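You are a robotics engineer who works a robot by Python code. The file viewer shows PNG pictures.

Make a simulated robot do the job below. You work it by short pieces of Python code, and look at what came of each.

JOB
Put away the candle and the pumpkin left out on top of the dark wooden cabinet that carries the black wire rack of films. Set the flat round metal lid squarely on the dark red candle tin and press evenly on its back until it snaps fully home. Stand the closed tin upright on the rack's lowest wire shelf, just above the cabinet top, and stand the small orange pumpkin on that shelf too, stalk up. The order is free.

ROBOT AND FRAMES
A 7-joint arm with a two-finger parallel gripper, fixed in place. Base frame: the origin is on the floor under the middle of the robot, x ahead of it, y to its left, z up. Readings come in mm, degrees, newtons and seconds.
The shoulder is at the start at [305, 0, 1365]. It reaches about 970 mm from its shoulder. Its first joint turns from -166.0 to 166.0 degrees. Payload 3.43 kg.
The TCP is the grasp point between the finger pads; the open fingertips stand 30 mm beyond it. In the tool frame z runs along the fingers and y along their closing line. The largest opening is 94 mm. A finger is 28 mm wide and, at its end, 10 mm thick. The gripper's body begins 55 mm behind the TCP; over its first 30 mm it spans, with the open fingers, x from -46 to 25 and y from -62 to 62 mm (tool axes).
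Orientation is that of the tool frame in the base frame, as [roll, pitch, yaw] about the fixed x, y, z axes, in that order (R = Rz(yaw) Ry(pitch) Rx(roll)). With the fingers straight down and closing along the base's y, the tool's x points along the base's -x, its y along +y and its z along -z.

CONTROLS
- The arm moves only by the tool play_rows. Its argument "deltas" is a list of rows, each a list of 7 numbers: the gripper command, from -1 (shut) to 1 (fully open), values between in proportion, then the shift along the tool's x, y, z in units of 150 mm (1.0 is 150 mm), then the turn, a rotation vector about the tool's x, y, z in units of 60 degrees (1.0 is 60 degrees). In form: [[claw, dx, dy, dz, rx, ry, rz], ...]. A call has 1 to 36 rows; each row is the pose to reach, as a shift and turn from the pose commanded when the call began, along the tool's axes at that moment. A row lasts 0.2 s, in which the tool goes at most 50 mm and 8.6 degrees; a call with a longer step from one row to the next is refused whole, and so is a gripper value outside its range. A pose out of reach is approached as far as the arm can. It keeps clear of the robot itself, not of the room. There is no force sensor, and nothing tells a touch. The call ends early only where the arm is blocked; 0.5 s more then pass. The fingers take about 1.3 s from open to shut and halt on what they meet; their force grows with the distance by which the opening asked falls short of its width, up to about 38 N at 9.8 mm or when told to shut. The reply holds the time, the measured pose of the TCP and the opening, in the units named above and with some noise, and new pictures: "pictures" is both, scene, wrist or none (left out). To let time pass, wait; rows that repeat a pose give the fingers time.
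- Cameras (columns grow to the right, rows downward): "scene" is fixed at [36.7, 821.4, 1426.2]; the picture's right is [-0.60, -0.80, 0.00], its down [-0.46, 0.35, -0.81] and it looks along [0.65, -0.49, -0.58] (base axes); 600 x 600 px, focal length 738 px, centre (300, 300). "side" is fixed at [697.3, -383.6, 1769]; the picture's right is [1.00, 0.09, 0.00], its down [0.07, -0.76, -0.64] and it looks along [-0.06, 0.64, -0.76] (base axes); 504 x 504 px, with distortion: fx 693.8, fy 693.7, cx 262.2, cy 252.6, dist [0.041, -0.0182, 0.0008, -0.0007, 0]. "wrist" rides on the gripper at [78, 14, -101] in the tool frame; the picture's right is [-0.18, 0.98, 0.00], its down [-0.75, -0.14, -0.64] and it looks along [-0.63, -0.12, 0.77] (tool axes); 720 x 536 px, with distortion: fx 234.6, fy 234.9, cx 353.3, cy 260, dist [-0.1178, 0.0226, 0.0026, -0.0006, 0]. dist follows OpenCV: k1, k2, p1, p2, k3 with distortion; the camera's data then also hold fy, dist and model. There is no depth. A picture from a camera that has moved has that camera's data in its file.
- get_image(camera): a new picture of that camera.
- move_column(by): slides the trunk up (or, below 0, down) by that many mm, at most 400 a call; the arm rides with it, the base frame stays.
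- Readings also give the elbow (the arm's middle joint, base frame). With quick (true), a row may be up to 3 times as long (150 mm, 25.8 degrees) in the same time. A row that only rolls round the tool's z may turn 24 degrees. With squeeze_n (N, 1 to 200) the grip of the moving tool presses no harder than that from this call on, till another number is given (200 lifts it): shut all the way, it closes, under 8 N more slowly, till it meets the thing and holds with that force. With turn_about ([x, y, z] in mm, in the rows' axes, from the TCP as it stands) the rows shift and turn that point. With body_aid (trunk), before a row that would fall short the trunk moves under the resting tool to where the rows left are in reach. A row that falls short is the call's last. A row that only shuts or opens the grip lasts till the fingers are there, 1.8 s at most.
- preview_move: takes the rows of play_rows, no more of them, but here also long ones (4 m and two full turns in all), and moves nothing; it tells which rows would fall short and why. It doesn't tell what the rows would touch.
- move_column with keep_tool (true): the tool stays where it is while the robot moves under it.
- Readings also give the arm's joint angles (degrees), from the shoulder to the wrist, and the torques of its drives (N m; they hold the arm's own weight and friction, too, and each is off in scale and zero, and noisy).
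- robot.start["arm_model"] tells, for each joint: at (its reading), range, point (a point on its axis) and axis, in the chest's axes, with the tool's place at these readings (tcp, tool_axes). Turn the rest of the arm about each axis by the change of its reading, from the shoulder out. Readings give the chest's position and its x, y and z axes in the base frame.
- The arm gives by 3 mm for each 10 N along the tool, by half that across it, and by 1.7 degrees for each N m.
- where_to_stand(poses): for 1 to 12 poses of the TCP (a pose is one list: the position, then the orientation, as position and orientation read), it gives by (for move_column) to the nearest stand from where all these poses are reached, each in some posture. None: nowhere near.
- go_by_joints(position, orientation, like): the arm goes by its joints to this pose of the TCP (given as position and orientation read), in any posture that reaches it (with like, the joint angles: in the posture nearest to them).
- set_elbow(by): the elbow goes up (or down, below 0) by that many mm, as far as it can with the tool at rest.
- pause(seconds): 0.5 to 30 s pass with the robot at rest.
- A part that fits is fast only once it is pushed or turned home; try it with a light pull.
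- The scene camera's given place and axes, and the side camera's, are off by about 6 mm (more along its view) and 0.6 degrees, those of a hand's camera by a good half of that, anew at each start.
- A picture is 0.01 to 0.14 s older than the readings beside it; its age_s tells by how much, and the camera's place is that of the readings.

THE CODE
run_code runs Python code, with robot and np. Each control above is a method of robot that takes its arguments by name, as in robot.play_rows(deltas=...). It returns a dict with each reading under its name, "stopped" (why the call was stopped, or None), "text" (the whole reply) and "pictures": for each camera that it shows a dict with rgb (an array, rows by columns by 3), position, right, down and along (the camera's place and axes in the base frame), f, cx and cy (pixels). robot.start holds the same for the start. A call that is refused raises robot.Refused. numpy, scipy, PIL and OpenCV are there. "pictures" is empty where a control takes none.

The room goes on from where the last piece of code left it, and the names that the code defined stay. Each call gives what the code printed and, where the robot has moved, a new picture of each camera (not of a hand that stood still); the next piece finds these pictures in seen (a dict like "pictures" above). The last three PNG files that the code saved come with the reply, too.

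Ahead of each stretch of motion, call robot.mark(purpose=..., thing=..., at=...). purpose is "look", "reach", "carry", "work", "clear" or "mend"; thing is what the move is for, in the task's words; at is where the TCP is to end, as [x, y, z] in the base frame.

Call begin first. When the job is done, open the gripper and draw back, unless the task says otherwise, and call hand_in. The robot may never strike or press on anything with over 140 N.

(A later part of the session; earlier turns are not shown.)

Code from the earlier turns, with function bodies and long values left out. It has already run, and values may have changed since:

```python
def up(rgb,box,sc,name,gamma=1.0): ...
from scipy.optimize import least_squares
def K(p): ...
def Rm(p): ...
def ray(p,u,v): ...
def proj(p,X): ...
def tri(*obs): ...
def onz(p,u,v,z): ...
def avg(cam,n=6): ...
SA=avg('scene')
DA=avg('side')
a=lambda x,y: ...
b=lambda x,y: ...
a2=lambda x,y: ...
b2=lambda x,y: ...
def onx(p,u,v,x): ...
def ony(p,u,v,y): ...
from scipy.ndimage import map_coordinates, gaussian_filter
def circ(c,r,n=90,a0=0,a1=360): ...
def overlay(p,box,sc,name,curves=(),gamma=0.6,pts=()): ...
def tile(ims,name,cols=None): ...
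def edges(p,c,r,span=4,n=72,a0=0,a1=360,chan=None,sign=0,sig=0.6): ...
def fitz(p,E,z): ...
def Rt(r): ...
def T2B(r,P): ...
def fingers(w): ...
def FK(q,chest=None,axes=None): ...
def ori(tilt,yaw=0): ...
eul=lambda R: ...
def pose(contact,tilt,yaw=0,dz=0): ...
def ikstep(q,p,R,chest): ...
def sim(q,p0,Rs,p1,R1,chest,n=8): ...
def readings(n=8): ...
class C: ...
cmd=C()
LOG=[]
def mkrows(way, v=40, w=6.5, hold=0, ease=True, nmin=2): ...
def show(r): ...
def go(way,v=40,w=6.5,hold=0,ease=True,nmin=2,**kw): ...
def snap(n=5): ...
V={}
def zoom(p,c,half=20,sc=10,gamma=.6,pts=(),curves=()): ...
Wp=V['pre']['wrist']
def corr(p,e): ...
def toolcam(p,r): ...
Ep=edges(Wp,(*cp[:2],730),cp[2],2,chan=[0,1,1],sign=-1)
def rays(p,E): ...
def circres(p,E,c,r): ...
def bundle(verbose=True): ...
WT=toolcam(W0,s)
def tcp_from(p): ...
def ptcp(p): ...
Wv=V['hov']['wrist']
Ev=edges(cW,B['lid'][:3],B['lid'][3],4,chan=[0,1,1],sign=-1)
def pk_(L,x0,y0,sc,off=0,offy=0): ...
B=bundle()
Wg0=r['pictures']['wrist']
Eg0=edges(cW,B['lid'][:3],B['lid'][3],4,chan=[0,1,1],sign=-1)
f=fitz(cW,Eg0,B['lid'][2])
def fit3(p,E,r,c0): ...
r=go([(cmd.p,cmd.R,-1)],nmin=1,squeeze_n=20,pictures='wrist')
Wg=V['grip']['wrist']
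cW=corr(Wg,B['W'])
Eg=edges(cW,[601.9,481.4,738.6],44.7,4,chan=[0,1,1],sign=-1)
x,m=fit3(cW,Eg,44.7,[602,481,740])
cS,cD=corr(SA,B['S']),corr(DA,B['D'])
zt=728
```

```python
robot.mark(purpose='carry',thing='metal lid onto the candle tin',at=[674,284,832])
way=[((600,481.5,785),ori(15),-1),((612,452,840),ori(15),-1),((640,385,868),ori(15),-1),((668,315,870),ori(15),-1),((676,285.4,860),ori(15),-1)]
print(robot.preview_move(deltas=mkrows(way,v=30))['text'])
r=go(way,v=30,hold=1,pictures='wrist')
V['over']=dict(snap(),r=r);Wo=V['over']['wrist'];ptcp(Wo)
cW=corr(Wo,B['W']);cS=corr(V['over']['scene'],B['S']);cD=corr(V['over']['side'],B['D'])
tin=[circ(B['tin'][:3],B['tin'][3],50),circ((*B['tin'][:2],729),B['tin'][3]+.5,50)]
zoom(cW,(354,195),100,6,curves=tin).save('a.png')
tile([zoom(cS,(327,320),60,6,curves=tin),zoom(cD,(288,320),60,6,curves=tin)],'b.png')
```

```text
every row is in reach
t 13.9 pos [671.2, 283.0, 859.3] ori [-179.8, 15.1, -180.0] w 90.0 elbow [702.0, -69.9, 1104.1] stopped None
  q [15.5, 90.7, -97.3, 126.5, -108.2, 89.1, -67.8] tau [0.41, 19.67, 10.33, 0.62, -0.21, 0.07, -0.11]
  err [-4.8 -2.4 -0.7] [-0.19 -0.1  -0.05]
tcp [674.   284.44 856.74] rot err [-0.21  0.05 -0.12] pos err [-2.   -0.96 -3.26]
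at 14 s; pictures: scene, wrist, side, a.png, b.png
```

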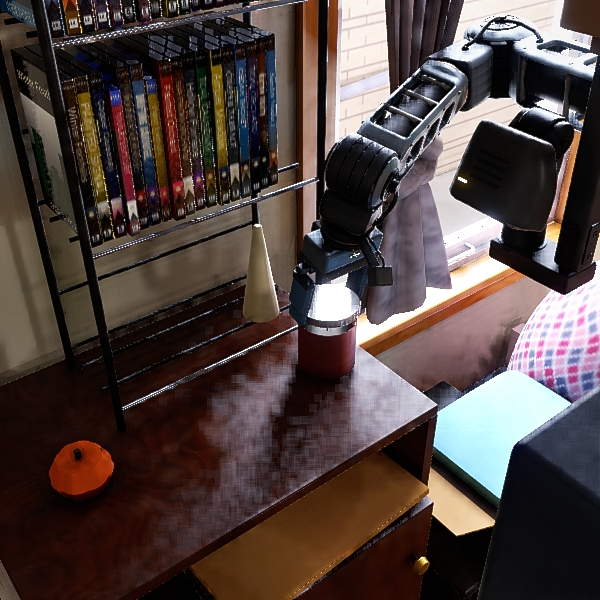

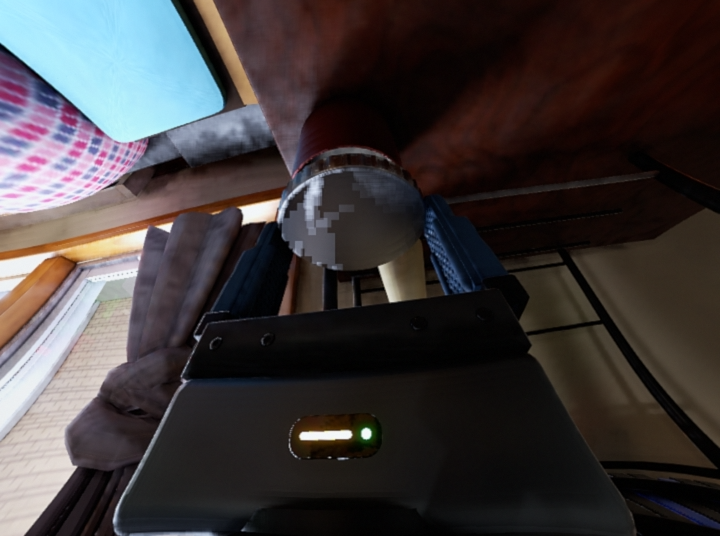

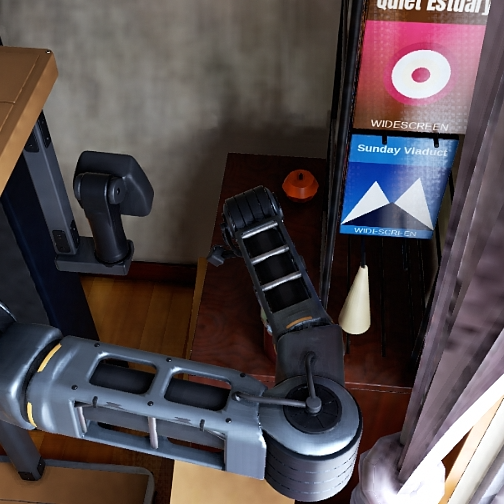

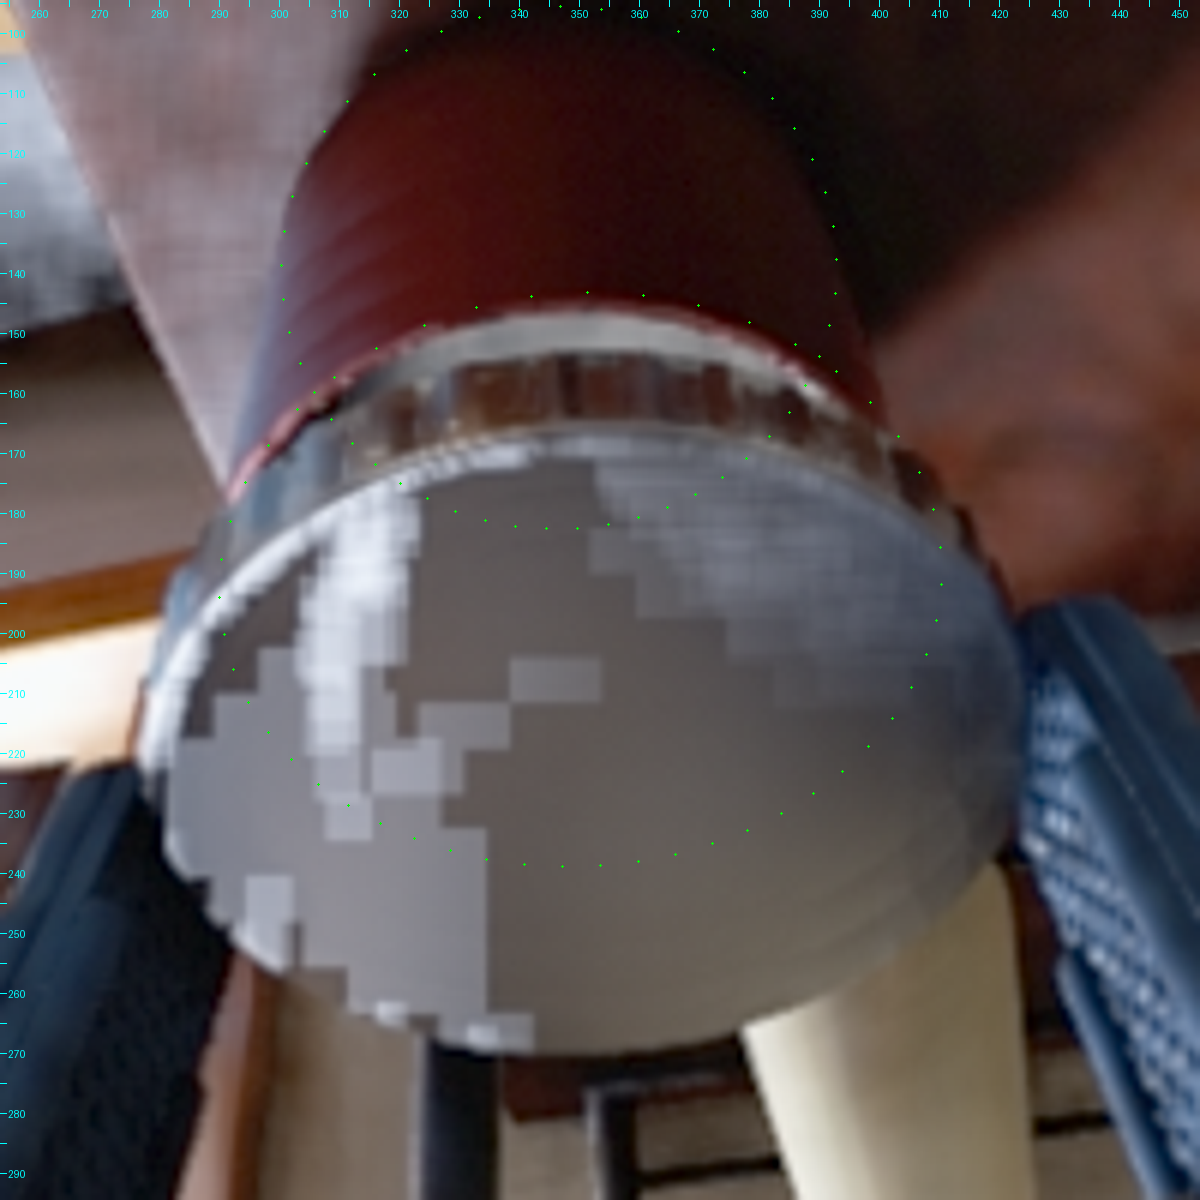

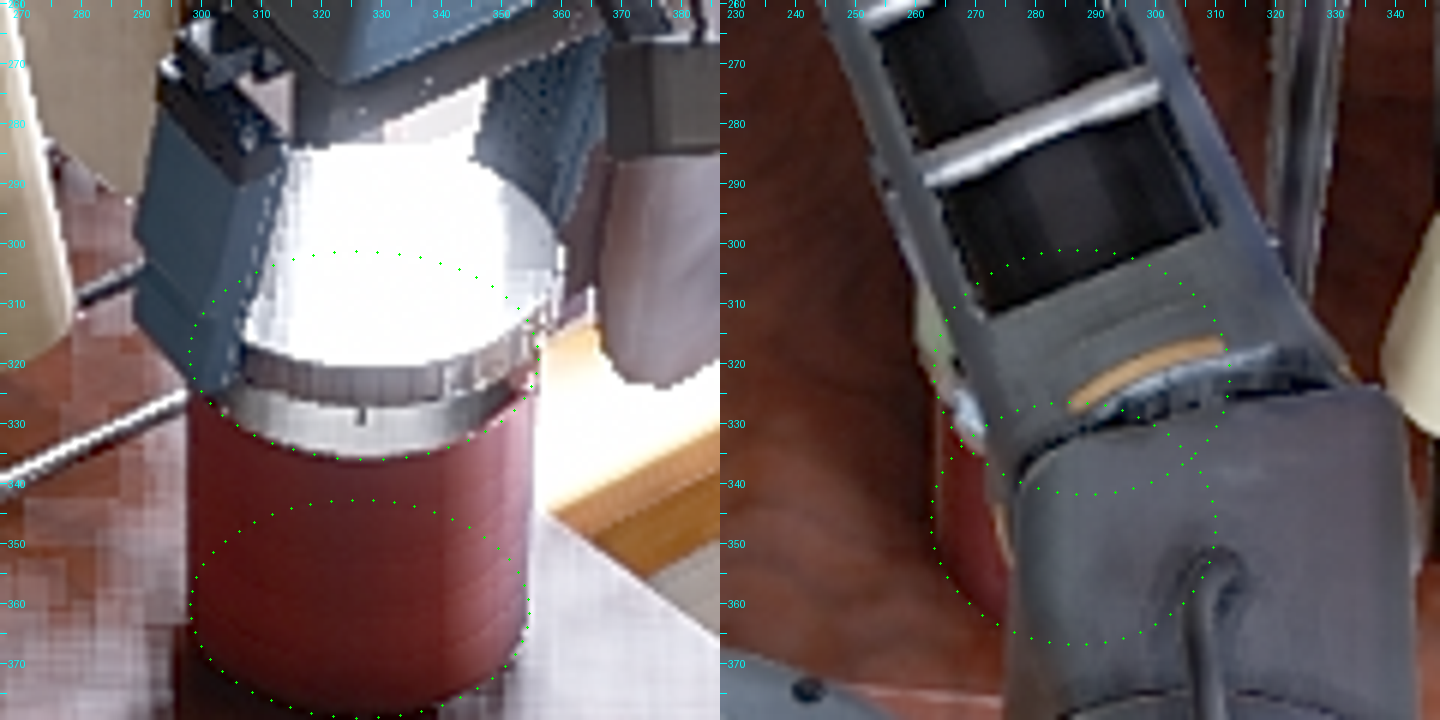

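```python
def wcam(p,t,R,e=None):
    q=dict(p);w=corr(WT,B['W'] if e is None else e)
    q['position']=np.array(t)+R@w['position']
    for k in('right','down','along'):q[k]=R@w[k]
    return q
def ridge(p,c,r,span=3,n=40,a0=0,a1=360,w=(1,-.5,-.5),sig=.5):
    g=gaussian_filter(p['rgb'].astype(float)@np.array(w),sig)
    Cc=proj(p,circ(c,r,n,a0,a1));T=np.gradient(Cc,axis=0);out=[]
    for q,t in zip(Cc,T):
        nn=np.array([t[1],-t[0]]);nn/=np.linalg.norm(nn);ss=np.arange(-span,span+.01,.1);Pp=q+ss[:,None]*nn
        out.append(Pp[np.argmax(map_coordinates(g,[Pp[:,1],Pp[:,0]],order=3))])
    return np.array(out)
ro=V['over']['r'];cW=wcam(Wo,ro['position'],Rt(ro))
Et=ridge(cW,B['tin'][:3],B['tin'][3],2.5,30,128,250,w=(1,-.35,-.35))
lc=np.array(ro['position'])+[4.8,.2,-22.8]
El=edges(cW,lc,44.7,2.5,72)
So=corr(V['over']['scene'],B['S']);Do=corr(V['over']['side'],B['D'])
Es=edges(So,lc,44.7,2.5,24,100,290)
zoom(cW,(354,205),85,7,pts=np.r_[Et,El],curves=[circ(B['tin'][:3],B['tin'][3],50),circ(lc,44.7,50)]).save('a.png')
tile([zoom(So,(330,312),36,12,gamma=1,pts=Es,curves=[circ(lc,44.7,50),circ(lc-[0,0,11],45,50)]),zoom(Do,(275,322),24,18,curves=[circ(lc,44.7,50),circ(lc-[0,0,11],45,50),circ(B['tin'][:3],41.6,50)])],'b.png')
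```

```text
at 14 s; pictures: a.png, b.png
```

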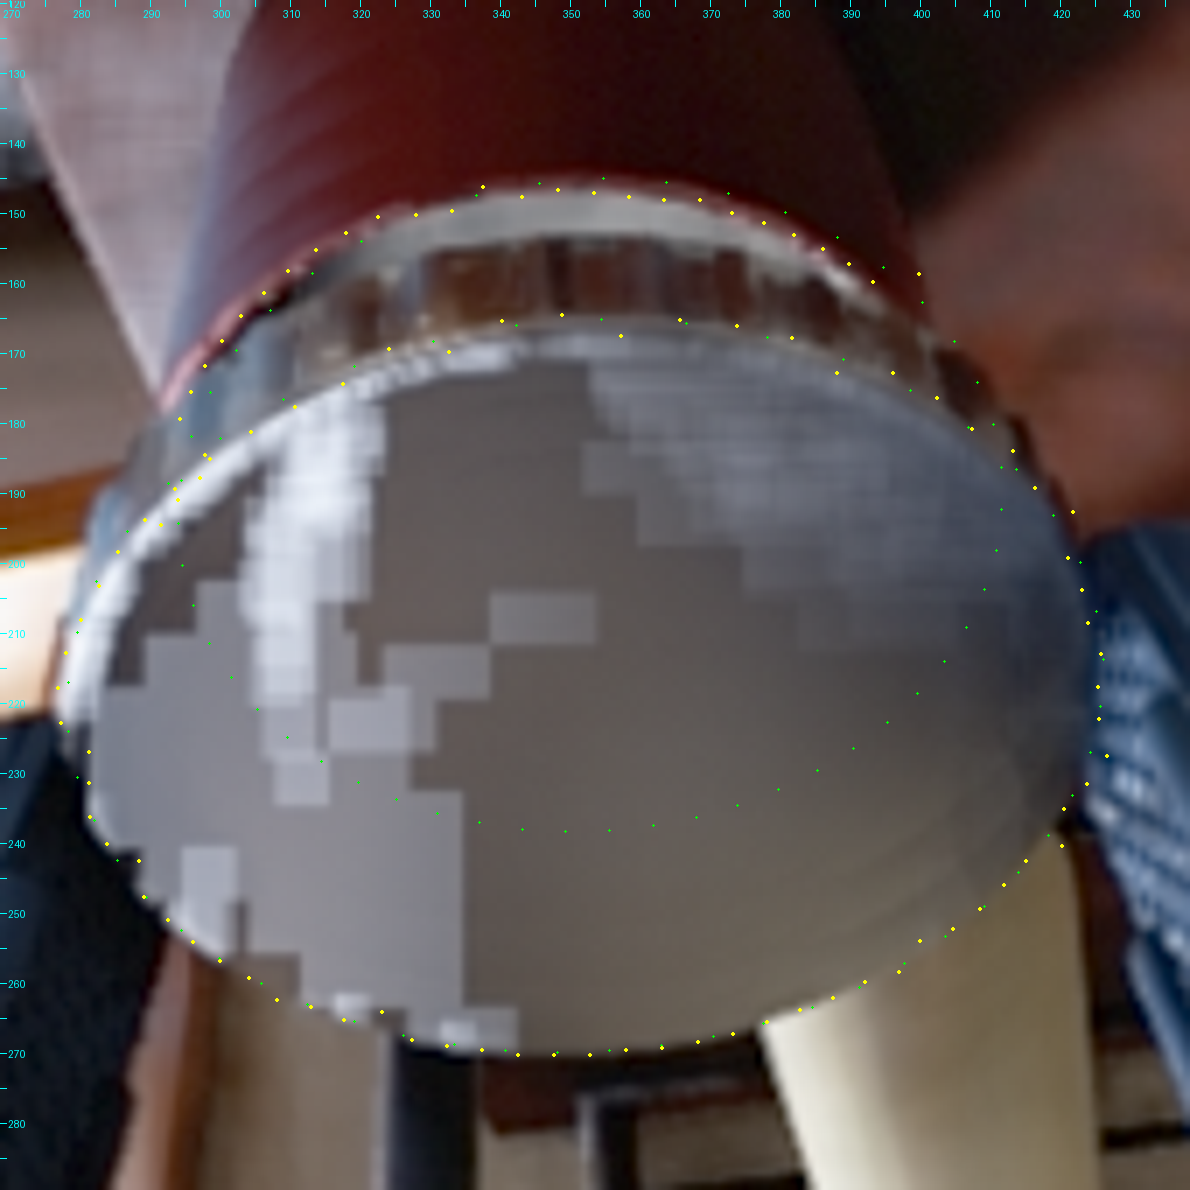

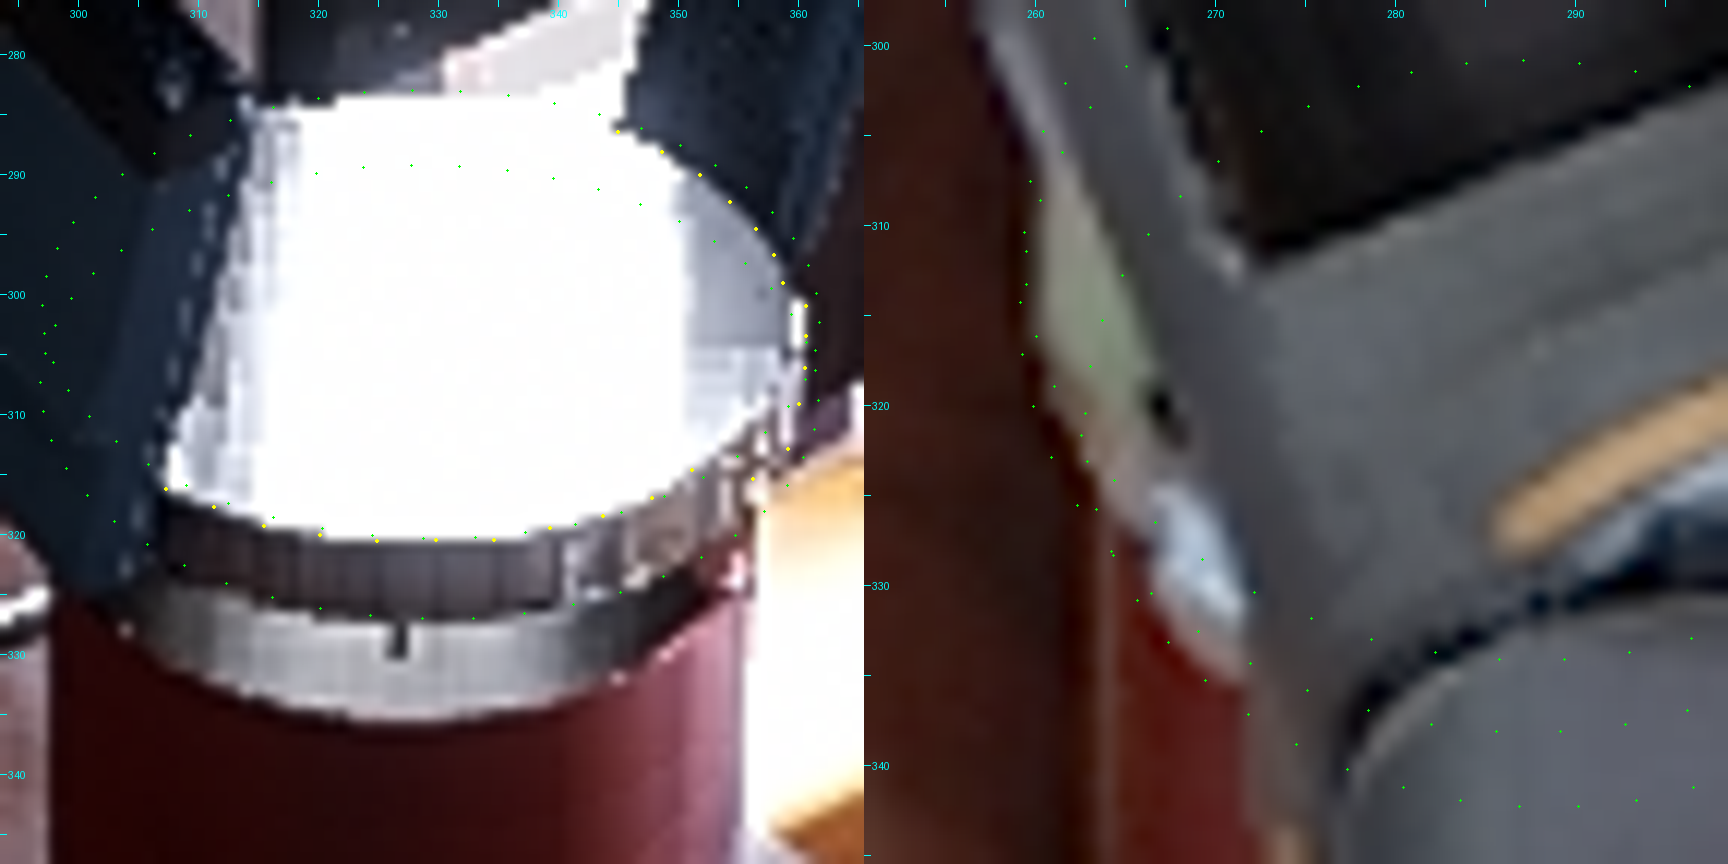

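```python
Et=pk_([(168,398),(185,368),(215,335),(260,290),(310,252),(370,220),(440,197),(510,184),(580,180),(650,183),(720,196),(790,220),(850,250)],269,120,7)
def silh(p,rows,u0,sign,span=4,w=(1,1,1)):
    g=gaussian_filter(p['rgb'].astype(float),(.5,.5,0));out=[]
    for v,u in zip(rows,u0):
        us=np.arange(u-span,u+span,.1);val=np.stack([map_coordinates(g[...,k],[np.full_like(us,v),us],order=3) for k in range(3)],-1)
        out.append((us[np.argmax(np.linalg.norm(np.gradient(val,axis=0),axis=1))],v))
    return np.array(out)
SL=silh(Wo,[130,140,150,160,170],[301.5,298.5,296.5,294.5,292.5],1,2.5);SR=silh(Wo,[152,156,160],[398.5,399.5,400.5],1,2.5);print(SL,SR)
def axisdist(p,E,c):
    R=rays(p,E)[:,:2];d=np.array(c[:2])-p['position'][:2];return abs(R[:,0]*d[1]-R[:,1]*d[0])/np.linalg.norm(R,axis=1)
Es2=Es[[0,1,2,3,4,5,6,7,8,9,10]];Es2=np.r_[Es2,Es[16:22]]
Dsl=silh(Do,[310,312,314],[260.2]*3,1,2);print(Dsl)
def locfit(use_fixed=True):
    def f(x):
        t=np.array(ro['position'])+x[:3];c=wcam(Wo,t,Rt(ro));lc=t+x[3:6]
        res=[x[:3]/2.5,circres(c,Et,B['tin'][:3],B['tin'][3]+x[6])/.5,circres(c,El,lc,44.7)/.5*.5,(axisdist(c,np.r_[SL,SR],B['tin'])-x[7])/.4,[x[6]/.3,(x[7]-41.7)/.3]]
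        if use_fixed: res+=[circres(So,Es2,lc,44.7)/.5,(axisdist(Do,Dsl,lc)-44.9)/1.0]
        return np.concatenate(res)
    o=least_squares(f,[0,0,0,4.8,.2,-22.8,0,41.7],loss='soft_l1');x=o.x
    lc=np.array(ro['position'])+x[:3]+x[3:6];print(x.round(2),'lid-tin',(lc-B['tin'][:3]).round(2),'cost',o.cost);return x
locfit(False);xo=locfit(True)
print(axisdist(Do,silh(Do,[340,343,346],[263.2]*3,1,1.5),B['tin']),axisdist(So,silh(So,[335,340,345],[297.5]*3,1,2),B['tin']),axisdist(So,silh(So,[332,335,340],[355.5]*3,1,2),B['tin']))
```

```text
[[300.7 130. ]
 [298.5 140. ]
 [298.7 150. ]
 [295.4 160. ]
 [292.1 170. ]] [[398.8 152. ]
 [399.5 156. ]
 [400.6 160. ]]
[[260.5 310. ]
 [260.5 312. ]
 [260.4 314. ]]
[  1.36   2.43  -2.34   4.98   0.32 -22.78   0.48  41.51] lid-tin [-0.91  1.09 28.02] cost 39.411781844589214
[ 9.100e-01  2.570e+00 -2.300e-01  5.090e+00  2.900e-01 -2.280e+01
  1.000e-02  4.164e+01] lid-tin [-1.25  1.2  30.11] cost 44.56993700207801
[40.28042147 40.4049245  40.00721608] [41.99603933 42.08321122 42.1712513 ] [40.62840307 40.81983745 41.14140371]
at 14 s; pictures: none, as the robot has not moved
```

```python
t=np.array(ro['position'])+xo[:3];cW=wcam(Wo,t,Rt(ro));lc=t+xo[3:6]
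def prof(p,v,u0,u1):
    for u in range(u0,u1): print(u,p['rgb'][v,u].round().astype(int),end=' | ')
    print()
for v in (135,150,165): print(v);prof(Wo,v,int(303-(v-125)*.25)-6,int(303-(v-125)*.25)+3)
for v in (154,158,162): print(v);prof(Wo,v,396,406)
for v in (302,305,308): print('S lid',v);prof(So,v,356,365)
for v in (335,342,350): print('S tin',v);prof(So,v,351,359);prof(So,v,294,302)
for v in (311,314): print('D lid',v);prof(Do,v,257,264)
for v in (338,344): print('D tin',v);prof(Do,v,260,267)
rim=[circ(B['tin'][:3],41.6,90),circ(lc-[0,0,11.5],45.2,90)]
tile([zoom(cW,(300,170),30,12,.5,curves=rim),zoom(cW,(400,165),30,12,.4,curves=rim)],'a.png')
```

```text
135
294 [95 81 93] | 295 [96 82 94] | 296 [95 82 94] | 297 [94 82 95] | 298 [ 98  87 100] | 299 [95 84 98] | 300 [76 65 81] | 301 [67 53 71] | 302 [62 46 63] | 
150
290 [102  93 106] | 291 [102  93 106] | 292 [102  92 106] | 293 [ 99  89 102] | 294 [ 97  86 100] | 295 [92 84 98] | 296 [ 88  83 102] | 297 [ 83  82 106] | 298 [ 75  74 100] | 
165
287 [153 146 159] | 288 [144 139 155] | 289 [134 129 146] | 290 [131 126 143] | 291 [131 126 143] | 292 [130 128 148] | 293 [110 113 137] | 294 [ 88  95 123] | 295 [ 77  83 113] | 
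154
396 [17  3  3] | 397 [20  4  3] | 398 [22  5  4] | 399 [24  9  7] | 400 [31 15 13] | 401 [33 17 15] | 402 [36 18 16] | 403 [39 20 17] | 404 [41 21 18] | 405 [44 23 20] | 
158
396 [15  2  1] | 397 [18  2  2] | 398 [21  3  2] | 399 [23  4  3] | 400 [30 11  9] | 401 [39 20 17] | 402 [42 21 18] | 403 [44 22 19] | 404 [45 22 20] | 405 [46 24 21] | 
162
396 [24  5  3] | 397 [23  3  1] | 398 [23  3  1] | 399 [26  5  4] | 400 [28  6  4] | 401 [35 12  9] | 402 [43 19 16] | 403 [47 23 20] | 404 [47 23 21] | 405 [45 24 22] | 
S lid 302
356 [156 162 180] | 357 [148 154 172] | 358 [137 142 159] | 359 [127 130 144] | 360 [255 255 255] | 361 [65 60 64] | 362 [34 25 28] | 363 [42 31 35] | 364 [37 27 31] | 
S lid 305
356 [190 196 213] | 357 [194 199 217] | 358 [211 216 233] | 359 [80 82 98] | 360 [140 137 150] | 361 [35 28 35] | 362 [39 29 33] | 363 [46 34 38] | 364 [35 24 27] | 
S lid 308
356 [179 185 199] | 357 [200 204 219] | 358 [144 144 159] | 359 [209 206 222] | 360 [162 155 170] | 361 [43 33 43] | 362 [42 29 37] | 363 [38 23 33] | 364 [79 66 77] | 
S tin 335
351 [156  97 114] | 352 [180 121 140] | 353 [183 129 149] | 354 [183 140 160] | 355 [172 144 161] | 356 [255 255 255] | 357 [255 255 255] | 358 [255 255 255] | 
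294 [130 100 106] | 295 [123  95 102] | 296 [132 106 113] | 297 [139 115 122] | 298 [42 17 21] | 299 [35  6  8] | 300 [37  6  6] | 301 [38  6  6] | 
S tin 342
351 [151  92 109] | 352 [170 113 133] | 353 [163 113 135] | 354 [151 113 137] | 355 [151 128 148] | 356 [255 255 255] | 357 [255 255 255] | 358 [255 255 247] | 
294 [128  96 101] | 295 [121  90  95] | 296 [130 101 107] | 297 [125  98 103] | 298 [40 12 15] | 299 [32  2  3] | 300 [37  5  5] | 301 [37  5  4] | 
S tin 350
351 [136  79  97] | 352 [133  81 101] | 353 [140  95 119] | 354 [126  94 119] | 355 [182 166 189] | 356 [206 198 216] | 357 [190 183 198] | 358 [191 183 198] | 
294 [128 107 117] | 295 [127 105 115] | 296 [132 109 118] | 297 [131 108 115] | 298 [39 14 18] | 299 [30  2  3] | 300 [37  6  5] | 301 [36  4  4] | 
D lid 311
257 [14  4  3] | 258 [12  3  2] | 259 [7 0 0] | 260 [25 20 16] | 261 [81 78 70] | 262 [91 91 80] | 263 [93 94 84] | 
D lid 314
257 [17  5  4] | 258 [15  4  3] | 259 [10  1  0] | 260 [29 23 18] | 261 [83 82 72] | 262 [90 95 80] | 263 [86 96 77] | 
D tin 338
260 [15  4  4] | 261 [13  3  2] | 262 [14  2  1] | 263 [22  5  2] | 264 [42 18 14] | 265 [38 10  5] | 266 [35  6  3] | 
D tin 344
260 [12  3  3] | 261 [10  2  1] | 262 [10  1  0] | 263 [19  4  2] | 264 [38 16 13] | 265 [34  8  5] | 266 [32  4  1] |
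at 14 s; pictures: a.png
```

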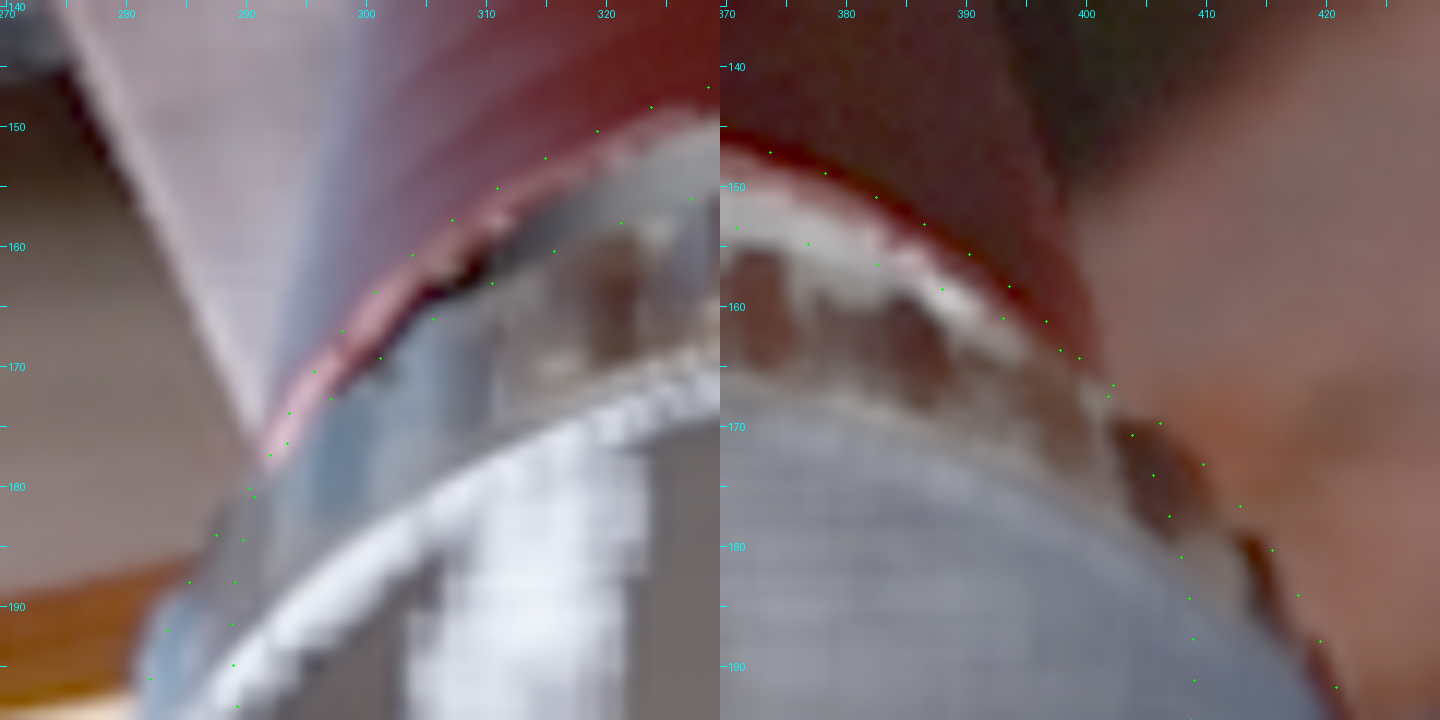

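```python
tgt=np.array(ro['position'])+[1.7,-0.4,0]
r=go([(cmd.p+[1.7,-0.4,-8],cmd.R,-1),(cmd.p+[1.7,-0.4,-16],cmd.R,-1)],v=6,hold=1,pictures='wrist')
print('to target',np.array(r['position'])-tgt)
def look(name,r,dl=(5.1,0,-22.8)):
    V[name]=dict(snap(),r=r);W=V[name]['wrist'];ptcp(W)
    t=np.array(r['position'])+xo[:3];cW=wcam(W,t,Rt(r));lc=t+dl
    So=corr(V[name]['scene'],B['S']);Do=corr(V[name]['side'],B['D'])
    cv=[circ(B['tin'][:3],41.6,60),circ(lc,44.7,60),circ(lc-[0,0,11.5],45.2,60)]
    zoom(cW,(352,190),90,6.5,curves=cv).save('a.png')
    tile([zoom(So,(328,322),38,11,gamma=.8,curves=cv),zoom(Do,(285,328),38,11,curves=cv)],'b.png')
    return cW,So,Do,lc
cW,So,Do,lc=look('low',r);print(lc-B['tin'][:3])
for v in (311,314,317): print('S lid',v);prof(So,v,356,365)
for v in (316,319): print('D lid',v);prof(Do,v,257,264)
```

```text
t 15.2 pos [674.4, 281.6, 844.2] ori [-179.8, 15.1, -180.0] w 90.0 elbow [701.5, -72.7, 1098.9] stopped None
  q [15.6, 89.8, -99.0, 126.0, -110.0, 88.2, -68.0] tau [0.43, 18.96, 10.78, 0.61, -0.27, 0.05, -0.03]
  err [-3.3 -3.4  0.2] [-0.19 -0.1  -0.05]
to target [  1.5  -1.  -15.1]
tcp [676.2  281.88 843.02] rot err [-0.12 -0.   -0.06] pos err [-1.5  -3.12 -0.98]
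[ 1.9591408  -0.48793234 15.00804487]
S lid 311
356 [203 209 224] | 357 [207 212 227] | 358 [200 201 215] | 359 [255 255 255] | 360 [86 71 84] | 361 [97 77 93] | 362 [98 76 94] | 363 [91 68 86] | 364 [93 73 87] | 
S lid 314
356 [186 190 205] | 357 [233 233 247] | 358 [182 172 185] | 359 [101  84  95] | 360 [94 74 79] | 361 [229 206 204] | 362 [231 203 190] | 363 [222 188 164] | 364 [205 164 131] | 
S lid 317
356 [196 189 194] | 357 [138 123 122] | 358 [174 151 140] | 359 [234 203 175] | 360 [240 202 158] | 361 [245 203 146] | 362 [247 203 140] | 363 [251 207 141] | 364 [255 212 146] | 
D lid 316
257 [19  6  4] | 258 [18  5  4] | 259 [16  4  3] | 260 [14  2  1] | 261 [14  4  2] | 262 [51 44 42] | 263 [82 77 75] | 
D lid 319
257 [15  4  3] | 258 [14  4  3] | 259 [14  4  3] | 260 [12  2  1] | 261 [13  3  0] | 262 [43 33 30] | 263 [88 80 76] |
at 15 s; pictures: scene, wrist, side, a.png, b.png
```

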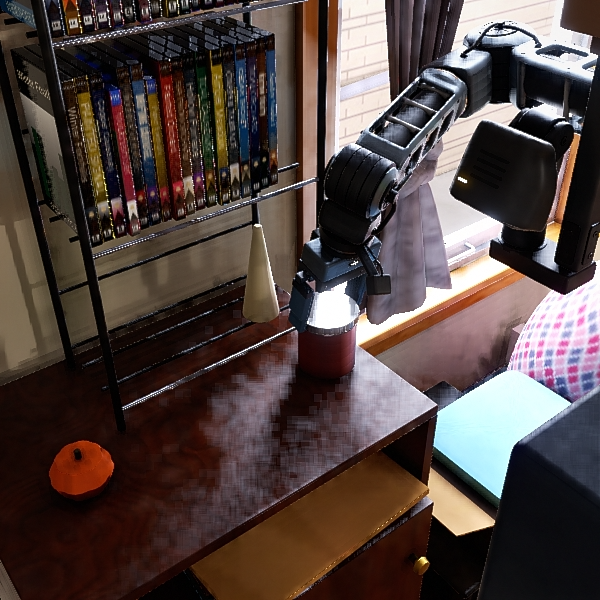

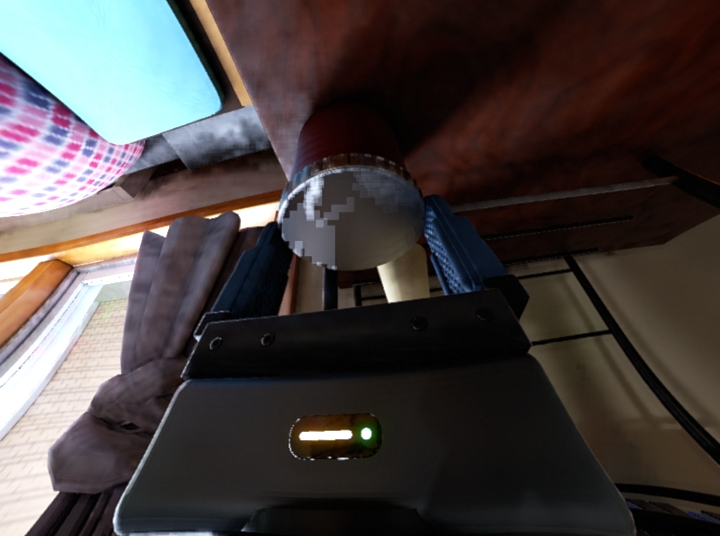

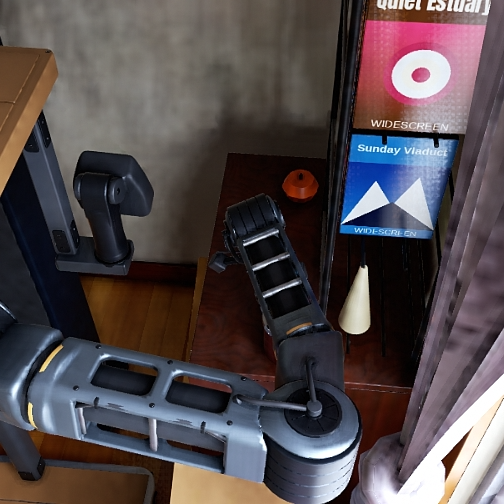

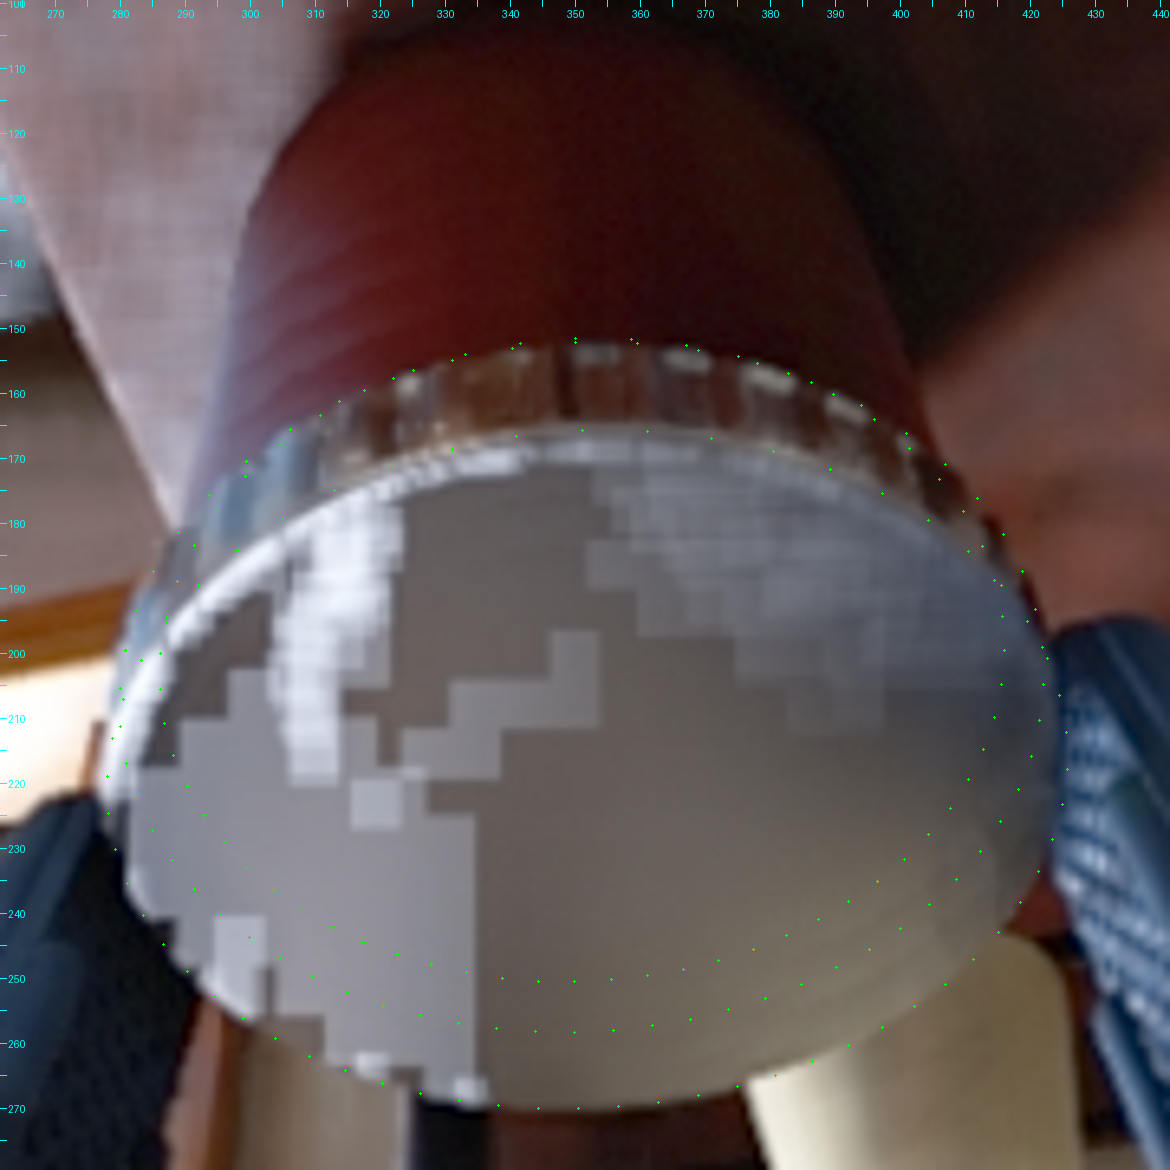

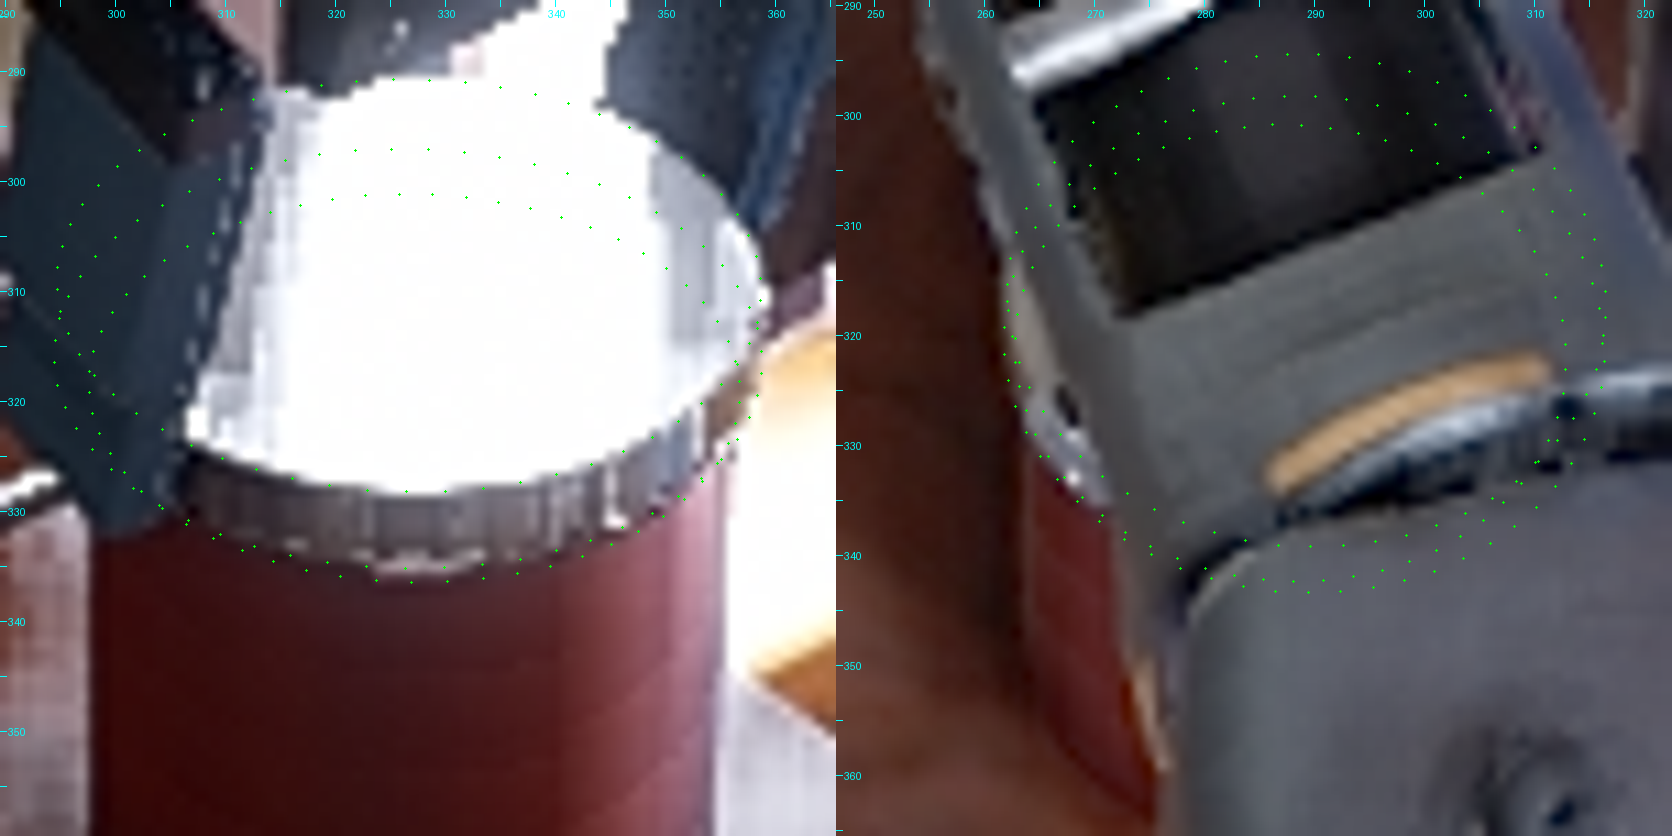

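```python
def sd_(p,E,c):
    R=rays(p,np.atleast_2d(E))[:,:2];d=np.array(c[:2])-p['position'][:2];return ((R[:,0]*d[1]-R[:,1]*d[0])/np.linalg.norm(R,axis=1)).round(2)
T=B['tin']
print('side: tin',sd_(Do,[(263.4,338),(263.4,344)],T),'lid before',sd_(Do,[(260.3,311),(260.25,314)],T),'now',sd_(Do,[(261.75,316),(261.9,319)],T))
print('scene: tin',sd_(So,[(297.55,335),(355.4,335)],T),'lid before',sd_(So,[(360.45,305)],T),'now',sd_(So,[(359.45,311)],T))
W=V['low']['wrist']
for v in (135,150,165,175): print(v);prof(W,v,int(301-(v-125)*.25)-5,int(301-(v-125)*.25)+4)
for v in (156,162,166): print(v);prof(W,v,398,409)
for v in (200,205,209): print('lid',v);prof(W,v,275,284)
for v in (186,190,194): print('lid',v);prof(W,v,414,424)
```

```text
side: tin [-40.31 -40.21] lid before [-45.78 -45.85] now [-43.37 -43.09]
scene: tin [-41.92  40.68] lid before [45.77] now [44.79]
135
293 [99 86 99] | 294 [97 84 97] | 295 [97 84 97] | 296 [94 81 94] | 297 [91 79 92] | 298 [91 77 90] | 299 [73 57 70] | 300 [58 39 51] | 301 [57 35 46] | 
150
289 [117 105 118] | 290 [116 105 119] | 291 [116 106 121] | 292 [114 105 120] | 293 [111 102 117] | 294 [106  97 113] | 295 [100  93 112] | 296 [ 91  86 109] | 297 [79 73 99] | 
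165
286 [131 121 139] | 287 [133 124 143] | 288 [134 126 146] | 289 [131 124 143] | 290 [128 121 140] | 291 [123 117 138] | 292 [115 111 136] | 293 [105 103 132] | 294 [ 91  89 120] | 
175
283 [76 57 55] | 284 [77 58 58] | 285 [110  94  99] | 286 [168 155 167] | 287 [178 168 185] | 288 [162 155 174] | 289 [154 148 169] | 290 [129 125 149] | 291 [102  99 126] | 
156
398 [14  2  2] | 399 [17  3  3] | 400 [18  4  3] | 401 [16  3  3] | 402 [12  1  1] | 403 [13  3  2] | 404 [17  5  4] | 405 [19  6  4] | 406 [22  7  5] | 407 [24  7  5] | 408 [28  9  6] | 
162
398 [15  2  1] | 399 [16  2  2] | 400 [16  2  2] | 401 [19  3  2] | 402 [21  3  2] | 403 [26  6  4] | 404 [37 15 12] | 405 [47 23 20] | 406 [50 25 21] | 407 [50 24 20] | 408 [50 25 21] | 
166
398 [22  9  6] | 399 [21  8  6] | 400 [25 13 11] | 401 [23 10  8] | 402 [19  3  2] | 403 [21  3  1] | 404 [25  4  2] | 405 [40 15 13] | 406 [56 28 26] | 407 [57 29 25] | 408 [54 27 23] | 
lid 200
275 [85 39  5] | 276 [92 46 12] | 277 [97 52 21] | 278 [99 63 40] | 279 [106  86  81] | 280 [132 132 146] | 281 [143 156 183] | 282 [122 140 170] | 283 [121 138 167] | 
lid 205
275 [252 241 231] | 276 [250 237 228] | 277 [246 235 230] | 278 [227 225 231] | 279 [166 177 195] | 280 [135 152 177] | 281 [169 183 205] | 282 [223 233 246] | 283 [245 251 255] | 
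lid 209
275 [248 231 219] | 276 [247 229 219] | 277 [240 225 222] | 278 [205 201 208] | 279 [174 182 197] | 280 [207 219 236] | 281 [238 248 254] | 282 [219 230 246] | 283 [193 204 223] | 
lid 186
414 [21 17 19] | 415 [19 14 15] | 416 [24 14 14] | 417 [35 19 16] | 418 [48 24 19] | 419 [54 26 19] | 420 [56 26 18] | 421 [56 25 17] | 422 [57 25 18] | 423 [58 26 19] | 
lid 190
414 [30 35 47] | 415 [31 35 46] | 416 [31 32 41] | 417 [29 27 34] | 418 [22 17 20] | 419 [14  3  4] | 420 [20  3  1] | 421 [43 20 16] | 422 [58 29 24] | 423 [61 29 23] | 
lid 194
414 [27 34 46] | 415 [28 35 47] | 416 [29 35 49] | 417 [27 34 48] | 418 [24 29 43] | 419 [20 21 32] | 420 [12  7 13] | 421 [14  1  2] | 422 [34 13 10] | 423 [57 31 26] |
at 15 s; pictures: none, as the robot has not moved
```

```python
print('tin',sd_(cW,[(298.9,135),(294.6,150),(291.2,165),(404.2,162),(405.1,166)],T))
print('lid',sd_(cW,[(279.4,200),(278.5,205),(277.9,209),(276.6,218),(417.2,186),(420.7,190),(422.1,194)],T))
print(cW['position'],T)
```

```text
tin [ 42.05  42.75  42.81 -40.99 -40.68]
lid [ 45.23  45.12  44.98  44.65 -43.54 -44.63 -44.59]
[574.43509902 298.08789733 919.55538373] [678.44961852 284.6567427  806.16279955  40.92090901]
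at 15 s; pictures: none, as the robot has not moved
```

```python
p0=np.array(r['position'])
r=go([(cmd.p+[-0.2,0,-10],cmd.R,-1)],v=4,hold=1,pictures='wrist')
print('moved',np.array(r['position'])-p0)
cW,So,Do,lc=look('on',r);print(lc-B['tin'][:3])
```

```text
t 16.6 pos [674.1, 283.9, 833.9] ori [-179.8, 15.1, -180.0] w 90.0 elbow [701.9, -69.6, 1088.4] stopped None
  q [15.3, 89.0, -100.2, 125.7, -111.3, 87.7, -67.8] tau [1.2, 18.51, 9.76, 1.06, -0.25, -0.01, -0.02]
  err [-3.4 -1.1 -0.1] [-0.19 -0.1  -0.05]
moved [ -0.3   2.3 -10.3]
tcp [675.35 284.11 833.25] rot err [-0.2   0.1  -0.08] pos err [-2.15 -0.89 -0.75]
[1.6591408  1.81206766 4.70804487]
at 17 s; pictures: scene, wrist, side, a.png, b.png
```

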